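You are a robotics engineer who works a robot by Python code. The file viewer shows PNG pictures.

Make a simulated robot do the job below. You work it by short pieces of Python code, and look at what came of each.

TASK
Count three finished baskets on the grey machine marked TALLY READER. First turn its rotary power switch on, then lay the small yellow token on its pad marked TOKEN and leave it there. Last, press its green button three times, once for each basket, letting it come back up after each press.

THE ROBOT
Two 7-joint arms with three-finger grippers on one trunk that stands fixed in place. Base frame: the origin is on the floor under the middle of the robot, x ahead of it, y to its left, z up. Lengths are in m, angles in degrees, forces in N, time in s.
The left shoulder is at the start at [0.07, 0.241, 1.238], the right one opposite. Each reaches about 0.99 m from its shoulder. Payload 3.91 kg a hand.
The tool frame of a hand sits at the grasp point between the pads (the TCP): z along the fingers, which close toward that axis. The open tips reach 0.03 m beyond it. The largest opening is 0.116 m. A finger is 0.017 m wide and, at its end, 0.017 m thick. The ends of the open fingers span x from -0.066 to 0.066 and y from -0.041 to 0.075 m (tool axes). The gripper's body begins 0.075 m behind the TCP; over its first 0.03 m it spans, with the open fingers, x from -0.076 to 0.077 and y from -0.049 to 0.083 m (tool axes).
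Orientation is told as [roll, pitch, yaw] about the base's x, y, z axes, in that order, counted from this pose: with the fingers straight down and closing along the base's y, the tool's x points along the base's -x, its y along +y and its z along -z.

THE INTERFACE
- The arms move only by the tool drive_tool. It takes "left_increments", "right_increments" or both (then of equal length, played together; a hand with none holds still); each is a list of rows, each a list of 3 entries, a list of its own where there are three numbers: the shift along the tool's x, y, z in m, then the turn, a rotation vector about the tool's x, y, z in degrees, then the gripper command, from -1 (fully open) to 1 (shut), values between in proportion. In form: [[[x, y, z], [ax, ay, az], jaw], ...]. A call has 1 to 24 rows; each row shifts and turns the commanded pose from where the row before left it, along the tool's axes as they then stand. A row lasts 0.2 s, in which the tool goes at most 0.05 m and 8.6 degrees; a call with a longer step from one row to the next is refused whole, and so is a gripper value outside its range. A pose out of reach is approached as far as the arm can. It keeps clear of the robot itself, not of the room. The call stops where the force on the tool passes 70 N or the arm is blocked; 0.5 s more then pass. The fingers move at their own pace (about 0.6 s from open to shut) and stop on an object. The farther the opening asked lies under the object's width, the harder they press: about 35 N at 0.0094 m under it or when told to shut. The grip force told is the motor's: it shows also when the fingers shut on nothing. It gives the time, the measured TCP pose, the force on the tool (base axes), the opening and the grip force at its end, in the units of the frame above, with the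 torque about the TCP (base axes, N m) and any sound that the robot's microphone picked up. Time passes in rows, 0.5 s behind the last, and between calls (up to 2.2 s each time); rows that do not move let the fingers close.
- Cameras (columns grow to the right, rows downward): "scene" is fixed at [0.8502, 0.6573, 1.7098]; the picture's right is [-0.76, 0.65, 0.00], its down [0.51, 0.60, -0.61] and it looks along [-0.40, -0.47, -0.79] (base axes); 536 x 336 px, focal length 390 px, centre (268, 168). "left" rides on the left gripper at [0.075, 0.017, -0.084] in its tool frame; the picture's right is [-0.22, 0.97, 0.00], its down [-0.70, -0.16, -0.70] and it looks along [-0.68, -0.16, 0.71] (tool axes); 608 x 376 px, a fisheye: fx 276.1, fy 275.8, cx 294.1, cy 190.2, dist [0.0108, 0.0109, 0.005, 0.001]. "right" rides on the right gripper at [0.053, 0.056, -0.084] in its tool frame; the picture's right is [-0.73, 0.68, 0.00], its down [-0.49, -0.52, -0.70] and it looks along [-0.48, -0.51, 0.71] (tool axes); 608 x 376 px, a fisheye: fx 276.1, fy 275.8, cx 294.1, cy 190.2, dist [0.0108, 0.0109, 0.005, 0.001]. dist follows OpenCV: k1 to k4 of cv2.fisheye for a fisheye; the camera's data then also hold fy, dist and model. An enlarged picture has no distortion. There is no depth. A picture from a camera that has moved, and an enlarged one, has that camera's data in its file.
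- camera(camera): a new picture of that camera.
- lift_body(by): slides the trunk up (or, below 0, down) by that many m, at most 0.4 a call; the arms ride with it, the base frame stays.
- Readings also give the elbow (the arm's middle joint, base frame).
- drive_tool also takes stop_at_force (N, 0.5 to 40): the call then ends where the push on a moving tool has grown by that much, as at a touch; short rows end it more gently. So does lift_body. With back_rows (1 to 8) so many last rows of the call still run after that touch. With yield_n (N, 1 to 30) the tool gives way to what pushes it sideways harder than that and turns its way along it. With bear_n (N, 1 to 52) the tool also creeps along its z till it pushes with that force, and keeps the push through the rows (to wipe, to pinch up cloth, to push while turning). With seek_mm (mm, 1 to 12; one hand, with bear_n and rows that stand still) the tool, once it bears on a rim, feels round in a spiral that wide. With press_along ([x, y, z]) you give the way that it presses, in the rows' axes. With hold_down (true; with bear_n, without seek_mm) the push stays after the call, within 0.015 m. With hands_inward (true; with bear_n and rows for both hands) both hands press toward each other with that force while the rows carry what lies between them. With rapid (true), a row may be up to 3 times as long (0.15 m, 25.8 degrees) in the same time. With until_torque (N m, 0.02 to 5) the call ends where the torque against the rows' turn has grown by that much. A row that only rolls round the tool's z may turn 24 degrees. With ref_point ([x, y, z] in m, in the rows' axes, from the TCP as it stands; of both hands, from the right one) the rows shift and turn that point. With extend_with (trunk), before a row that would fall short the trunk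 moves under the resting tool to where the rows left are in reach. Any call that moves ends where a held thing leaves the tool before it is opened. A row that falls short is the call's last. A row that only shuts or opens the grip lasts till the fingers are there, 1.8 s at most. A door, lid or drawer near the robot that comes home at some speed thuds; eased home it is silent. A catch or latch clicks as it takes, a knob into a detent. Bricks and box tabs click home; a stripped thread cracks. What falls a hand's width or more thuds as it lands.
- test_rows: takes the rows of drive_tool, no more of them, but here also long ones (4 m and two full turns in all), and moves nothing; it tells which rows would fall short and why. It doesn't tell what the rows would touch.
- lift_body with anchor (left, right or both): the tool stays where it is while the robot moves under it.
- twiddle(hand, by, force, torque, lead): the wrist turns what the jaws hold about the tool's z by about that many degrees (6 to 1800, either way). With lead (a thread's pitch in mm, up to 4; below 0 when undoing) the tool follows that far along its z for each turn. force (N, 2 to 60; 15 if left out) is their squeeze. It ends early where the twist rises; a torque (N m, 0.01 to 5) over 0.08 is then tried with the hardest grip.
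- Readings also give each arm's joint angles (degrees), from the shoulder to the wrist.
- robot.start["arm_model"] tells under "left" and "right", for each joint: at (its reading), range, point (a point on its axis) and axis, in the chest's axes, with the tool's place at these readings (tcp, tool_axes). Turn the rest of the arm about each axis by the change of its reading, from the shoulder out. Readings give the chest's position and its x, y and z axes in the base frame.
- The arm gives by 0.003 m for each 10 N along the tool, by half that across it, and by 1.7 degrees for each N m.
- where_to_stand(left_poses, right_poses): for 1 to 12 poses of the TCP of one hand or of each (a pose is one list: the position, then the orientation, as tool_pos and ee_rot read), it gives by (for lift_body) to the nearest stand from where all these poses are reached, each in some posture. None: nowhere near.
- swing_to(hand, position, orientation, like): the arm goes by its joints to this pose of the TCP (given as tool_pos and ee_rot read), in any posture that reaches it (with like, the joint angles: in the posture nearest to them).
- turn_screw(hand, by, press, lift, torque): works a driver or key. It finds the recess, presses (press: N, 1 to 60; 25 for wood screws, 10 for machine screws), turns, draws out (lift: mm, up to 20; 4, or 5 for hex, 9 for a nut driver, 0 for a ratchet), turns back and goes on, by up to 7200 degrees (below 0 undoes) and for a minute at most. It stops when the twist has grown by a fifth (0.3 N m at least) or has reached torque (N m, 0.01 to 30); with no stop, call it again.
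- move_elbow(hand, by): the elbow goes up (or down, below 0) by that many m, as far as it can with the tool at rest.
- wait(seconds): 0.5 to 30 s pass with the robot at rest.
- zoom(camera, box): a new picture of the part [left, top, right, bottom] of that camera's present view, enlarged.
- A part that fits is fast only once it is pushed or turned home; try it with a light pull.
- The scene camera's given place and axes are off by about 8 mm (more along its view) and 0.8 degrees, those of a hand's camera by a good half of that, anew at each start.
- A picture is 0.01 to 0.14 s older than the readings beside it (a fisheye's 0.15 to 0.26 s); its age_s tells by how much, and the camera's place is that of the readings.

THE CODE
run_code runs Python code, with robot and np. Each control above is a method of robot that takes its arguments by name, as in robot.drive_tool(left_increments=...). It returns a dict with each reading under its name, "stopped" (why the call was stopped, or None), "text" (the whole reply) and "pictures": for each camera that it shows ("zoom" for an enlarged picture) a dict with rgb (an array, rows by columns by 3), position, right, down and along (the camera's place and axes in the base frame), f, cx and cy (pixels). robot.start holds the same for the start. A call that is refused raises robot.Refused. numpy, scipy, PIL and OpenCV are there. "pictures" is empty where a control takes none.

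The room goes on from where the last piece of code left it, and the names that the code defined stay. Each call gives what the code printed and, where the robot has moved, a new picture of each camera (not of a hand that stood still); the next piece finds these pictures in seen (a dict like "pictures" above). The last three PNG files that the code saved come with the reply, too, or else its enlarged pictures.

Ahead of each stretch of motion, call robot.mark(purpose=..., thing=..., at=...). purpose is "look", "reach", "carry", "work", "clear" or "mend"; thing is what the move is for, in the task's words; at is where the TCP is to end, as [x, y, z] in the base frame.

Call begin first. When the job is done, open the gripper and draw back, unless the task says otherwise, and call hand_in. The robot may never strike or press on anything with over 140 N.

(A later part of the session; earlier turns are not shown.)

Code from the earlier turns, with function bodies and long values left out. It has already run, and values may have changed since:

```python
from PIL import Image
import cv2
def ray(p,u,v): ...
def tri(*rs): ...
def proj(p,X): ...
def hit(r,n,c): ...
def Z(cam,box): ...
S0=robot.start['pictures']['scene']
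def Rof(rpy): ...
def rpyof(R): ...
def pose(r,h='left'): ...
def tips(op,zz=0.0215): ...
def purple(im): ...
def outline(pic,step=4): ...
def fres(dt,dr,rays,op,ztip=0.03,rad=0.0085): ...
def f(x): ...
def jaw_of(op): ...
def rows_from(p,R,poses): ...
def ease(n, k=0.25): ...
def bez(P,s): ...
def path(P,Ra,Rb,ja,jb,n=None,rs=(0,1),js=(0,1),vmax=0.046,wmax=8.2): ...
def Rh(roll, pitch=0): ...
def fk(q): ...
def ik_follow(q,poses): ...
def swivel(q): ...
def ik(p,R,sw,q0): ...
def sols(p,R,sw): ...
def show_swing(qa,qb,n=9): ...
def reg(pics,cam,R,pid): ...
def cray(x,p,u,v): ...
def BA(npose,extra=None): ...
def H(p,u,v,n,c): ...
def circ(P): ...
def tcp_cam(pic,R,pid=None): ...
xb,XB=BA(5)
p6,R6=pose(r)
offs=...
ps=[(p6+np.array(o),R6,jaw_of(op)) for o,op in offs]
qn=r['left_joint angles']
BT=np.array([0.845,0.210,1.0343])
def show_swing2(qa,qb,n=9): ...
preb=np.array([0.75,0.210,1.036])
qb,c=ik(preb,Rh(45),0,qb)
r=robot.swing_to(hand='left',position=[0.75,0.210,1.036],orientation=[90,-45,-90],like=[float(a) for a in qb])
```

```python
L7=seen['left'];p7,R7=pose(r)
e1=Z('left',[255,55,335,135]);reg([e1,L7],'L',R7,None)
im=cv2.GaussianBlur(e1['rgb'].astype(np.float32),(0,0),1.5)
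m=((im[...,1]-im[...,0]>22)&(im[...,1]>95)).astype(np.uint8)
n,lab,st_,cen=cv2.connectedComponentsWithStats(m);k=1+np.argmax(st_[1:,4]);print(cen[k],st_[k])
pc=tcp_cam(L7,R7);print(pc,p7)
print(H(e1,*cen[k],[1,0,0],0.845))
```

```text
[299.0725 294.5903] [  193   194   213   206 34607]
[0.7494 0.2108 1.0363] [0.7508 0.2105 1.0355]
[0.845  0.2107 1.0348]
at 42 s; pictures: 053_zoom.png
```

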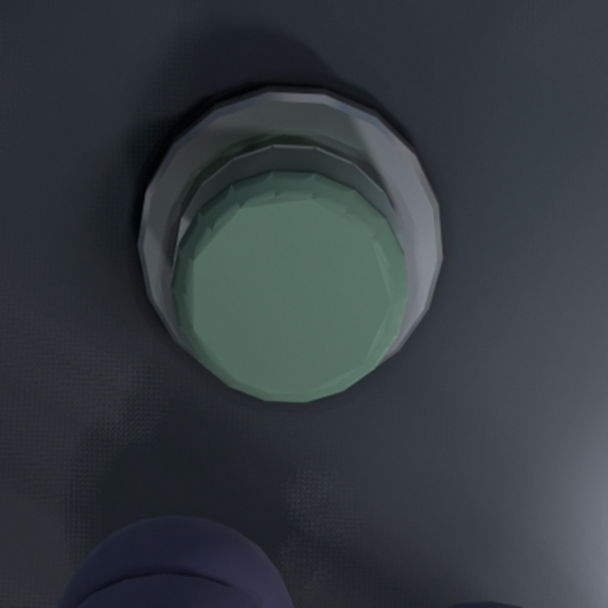

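```python
Rb=Rh(45);goal=np.array([0.807,0.2104,1.0348]);pc=(pc+p7)/2;d=goal-pc
ps=[(pc+d*s_,Rb,1) for s_ in (.15,.45,.75,.93,1.0)]
r=robot.drive_tool(left_increments=rows_from(pc,R7,ps));print(r['left_tool_pos'],r['left_ft_force'],r['stopped'])
def press(fw,back,F=12):
    rows=[[[0,0,a],[0,0,0],1] for a in fw]+[[[0,0,-a],[0,0,0],1] for a in back]
    return robot.drive_tool(left_increments=rows,stop_at_force=F,back_rows=len(back))
robot.mark(purpose='work',thing='green button',at=[0.82,0.2104,1.0348])
if r['stopped'] is None:
    r=press([.004,.004,.003,.002,.002,.002],[.007,.007]);print(r['text'])
```

```text
[0.8068, 0.2096, 1.0347] [0.9, 0.8, -0.3] None
t: 47.9
left_tool_pos: [0.8098, 0.2103, 1.0369]
left_ee_rot: [89.8, -45.1, -89.9]
left_ft_force: [0.5, 0.6, -0.1]
left_torque: [-0.02, -0.01, 0.02]
left_opening: 0.0084
left_grip_force: 35.0
left_joint angles: [119.2, -3.1, 1.5, 97.9, -19.6, 81.6, -69.5]
left_elbow: [0.4084, 0.2199, 1.3914]
right_tool_pos: [0.4332, -0.0276, 1.1924]
right_ee_rot: [0.0, 0.0, -0.1]
right_ft_force: [0.2, 0.2, 0.1]
right_torque: [0.02, -0.02, -0.01]
right_opening: 0.1162
right_grip_force: 0.1
right_joint angles: [132.7, 30.6, 73.9, 116.7, 95.9, 97.8, -131.7]
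right_elbow: [0.3213, -0.4037, 1.4576]
left joints allow a turn about the tool's z of: [50.0, -340.0]
trunk travel left (down, up): [-0.775, 0.065]
chest position: [0.0051, 0.0002, 1.2377]
chest axes: [[1.0, 0.0, -0.0042], [0.0, 1.0, 0.0001], [0.0042, -0.0001, 1.0]]
heard: click
at 48 s; pictures: scene, left
```

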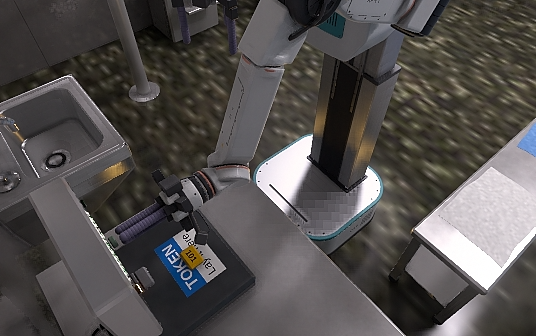

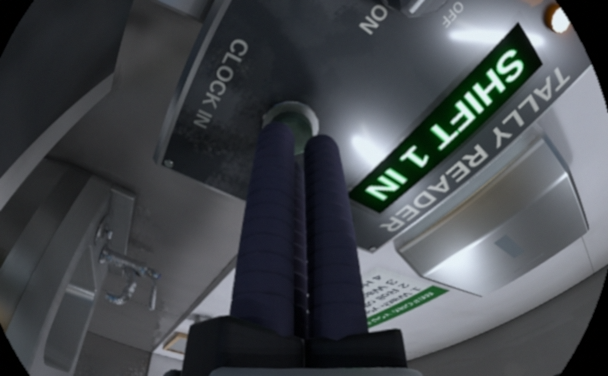

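```python
g1=Z('scene',[85,220,175,305]);g2=Z('left',[245,85,345,185])
```

```text
at 50 s; pictures: 057_zoom.png, 058_zoom.png
```

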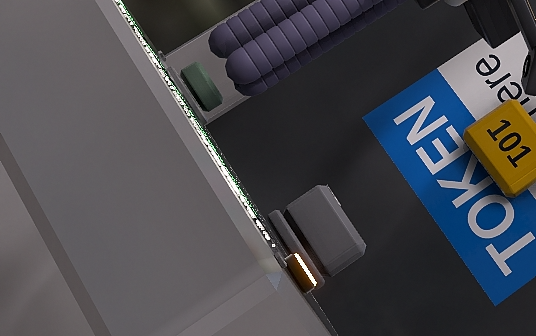

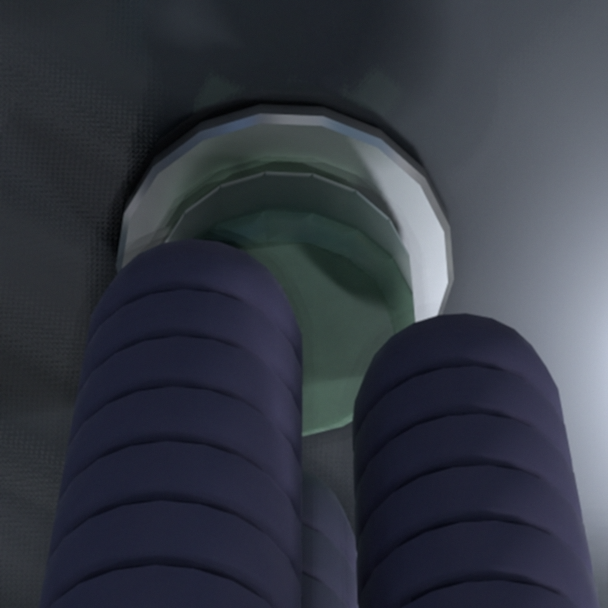

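```python
r=press([.005,.003,.002,.002,.002],[.007,.007]);print(r['text'])
```

```text
t: 54.1
left_tool_pos: [0.8097, 0.2098, 1.0345]
left_ee_rot: [89.8, -45.1, -89.9]
left_ft_force: [0.4, -0.1, 0.1]
left_torque: [0.01, 0.0, 0.01]
left_opening: 0.0084
left_grip_force: 34.9
left_joint angles: [119.2, -2.8, 1.9, 97.8, -19.7, 81.4, -70.0]
left_elbow: [0.4086, 0.2217, 1.3864]
right_tool_pos: [0.4331, -0.0277, 1.1925]
right_ee_rot: [0.0, 0.0, -0.1]
right_ft_force: [-0.1, 0.0, -0.2]
right_torque: [0.0, 0.01, -0.02]
right_opening: 0.1162
right_grip_force: 0.1
right_joint angles: [132.8, 30.6, 73.9, 116.5, 96.0, 98.0, -131.9]
right_elbow: [0.3225, -0.4039, 1.4594]
left joints allow a turn about the tool's z of: [50.0, -340.0]
trunk travel left (down, up): [-0.775, 0.065]
chest position: [0.0045, -0.0005, 1.2353]
chest axes: [[1.0, -0.0002, -0.0041], [0.0002, 1.0, 0.0001], [0.0041, -0.0001, 1.0]]
heard: click
at 54 s; pictures: scene
```

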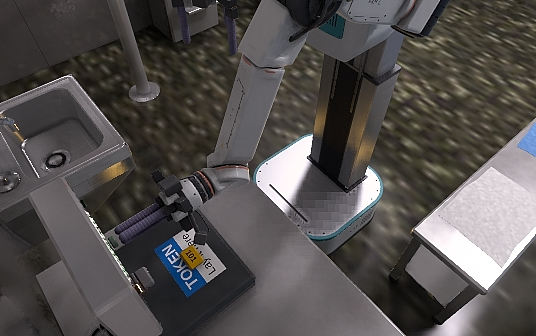

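```python
c=robot.camera(camera='left')['pictures']['left'];g1=Z('scene',[85,220,175,305])
Image.fromarray(c['rgb']).save('l.png');Image.fromarray(g1['rgb']).save('s.png')
```

```text
at 56 s; pictures: l.png, s.png
```

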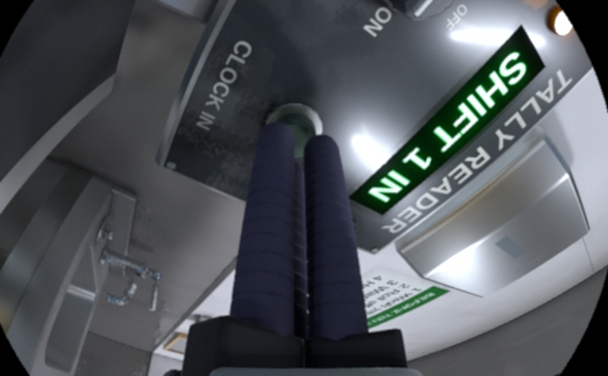

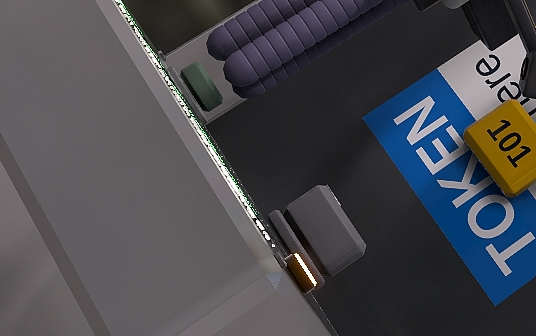

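```python
r=press([.005,.003,.002,.002,.002],[.007,.007]);print(r['text'])
c=robot.camera(camera='left')['pictures']['left'];g1=Z('scene',[85,220,175,305])
Image.fromarray(c['rgb']).save('l.png');Image.fromarray(g1['rgb']).save('s.png')
```

```text
t: 60.3
left_tool_pos: [0.8096, 0.2112, 1.0346]
left_ee_rot: [89.8, -45.1, -89.9]
left_ft_force: [-0.3, 0.1, 0.5]
left_torque: [-0.02, 0.02, 0.03]
left_opening: 0.0084
left_grip_force: 35.0
left_joint angles: [119.1, -2.8, 1.7, 97.7, -19.8, 81.4, -69.7]
left_elbow: [0.4086, 0.2217, 1.3864]
right_tool_pos: [0.4331, -0.0277, 1.1925]
right_ee_rot: [0.0, 0.0, -0.1]
right_ft_force: [0.0, -0.2, 0.7]
right_torque: [-0.02, -0.02, -0.01]
right_opening: 0.1162
right_grip_force: 0.0
right_joint angles: [132.8, 30.6, 73.9, 116.5, 96.0, 98.0, -131.9]
right_elbow: [0.3225, -0.4039, 1.4594]
left joints allow a turn about the tool's z of: [50.0, -340.0]
trunk travel left (down, up): [-0.775, 0.065]
chest position: [0.0044, -0.0005, 1.2353]
chest axes: [[1.0, -0.0001, -0.0041], [0.0001, 1.0, 0.0001], [0.0041, -0.0001, 1.0]]
heard: click
at 61 s; pictures: scene, l.png, s.png
```

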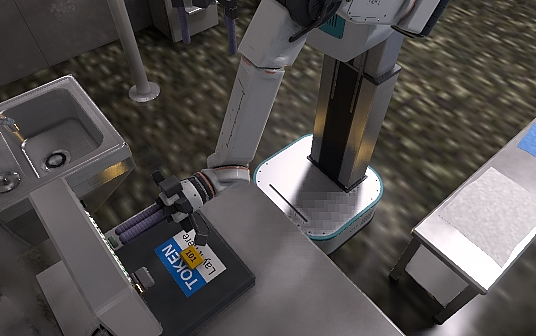

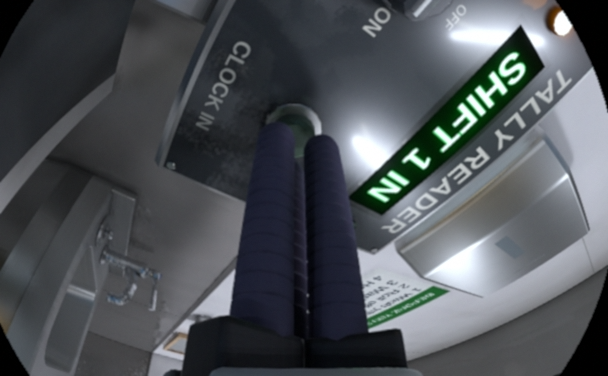

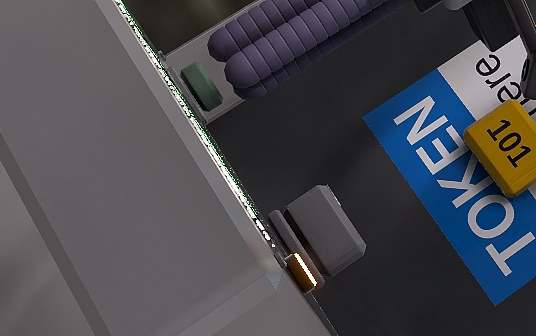

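```python
p8,R8=pose(r)
ps=path([p8,p8+[-.08,0,0.005],p8+[-.145,0.025,.06]],R8,R8,1,-1,n=7,js=(0.15,0.9))
rows=rows_from(p8,R8,ps);t=robot.test_rows(left_increments=rows)['text'];print(t)
if t.startswith('every row'):
    robot.mark(purpose='clear',thing='green button',at=[float(a) for a in ps[-1][0]])
    r=robot.drive_tool(left_increments=rows);print(r['text'])
    h1=Z('scene',[85,200,265,320]);h2=Z('left',[200,0,480,220])
```

```text
every row is in reach
t: 64.7
left_tool_pos: [0.6603, 0.2357, 1.0952]
left_ee_rot: [89.7, -45.1, -89.9]
left_ft_force: [-0.4, -0.7, -0.5]
left_torque: [0.02, 0.01, 0.0]
left_opening: 0.116
left_grip_force: 0.0
left_joint angles: [135.7, -6.3, -1.9, 128.6, -27.6, 99.5, -70.1]
left_elbow: [0.3499, 0.2007, 1.4774]
right_tool_pos: [0.4335, -0.0277, 1.1924]
right_ee_rot: [0.0, 0.1, -0.1]
right_ft_force: [0.2, -0.1, -0.1]
right_torque: [-0.01, 0.01, 0.0]
right_opening: 0.1162
right_grip_force: 0.0
right_joint angles: [132.7, 30.5, 73.9, 116.4, 95.9, 98.0, -132.0]
right_elbow: [0.3225, -0.4039, 1.4594]
left joints allow a turn about the tool's z of: [20.0, -310.0]
trunk travel left (down, up): [-0.775, 0.065]
chest position: [0.004, -0.0005, 1.2356]
chest axes: [[1.0, 0.0, -0.0038], [0.0, 1.0, 0.0001], [0.0038, -0.0001, 1.0]]
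at 65 s; pictures: scene, left, 069_zoom.png, 070_zoom.png
```

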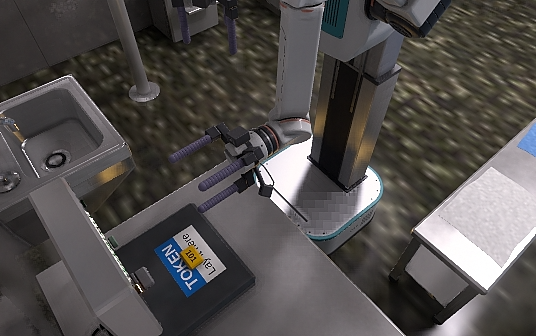

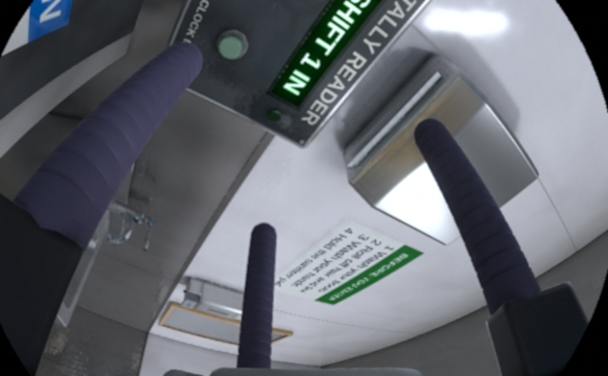

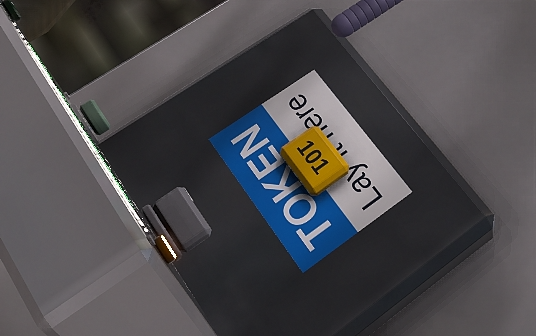

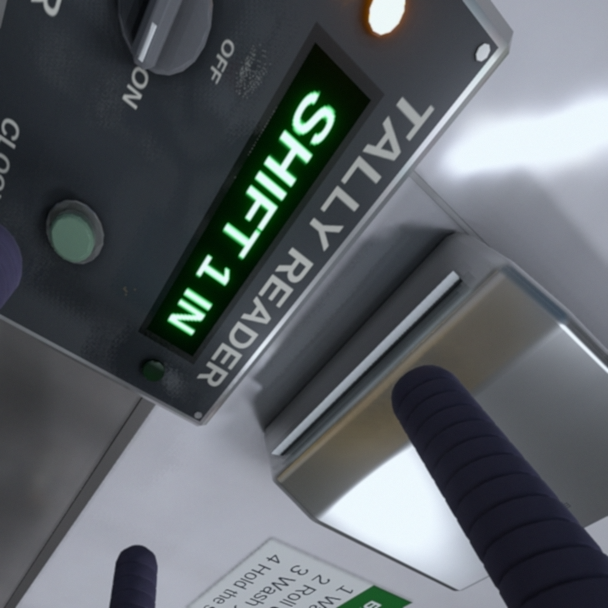

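```python
import os
fs=sorted(f for f in os.listdir('.') if f.endswith('.png'));print(fs)
print(proj(S0,XB['lamp']))
sc=[f for f in fs if 'scene' in f]
if sc:
    ims=[Image.open(f).convert('RGB').crop((70,190,110,230)).resize((200,200),Image.BICUBIC) for f in sc[-8:]]
    print(sc[-8:]);Image.fromarray(np.hstack([np.array(i) for i in ims])).save('lampcheck.png')
```

```text
['f.png', 'l.png', 's.png']
[ 86.3946 206.2333]
at 65 s; pictures: none, as the robot has not moved
```

Request:
hand_in()

```text
Handed in.
```

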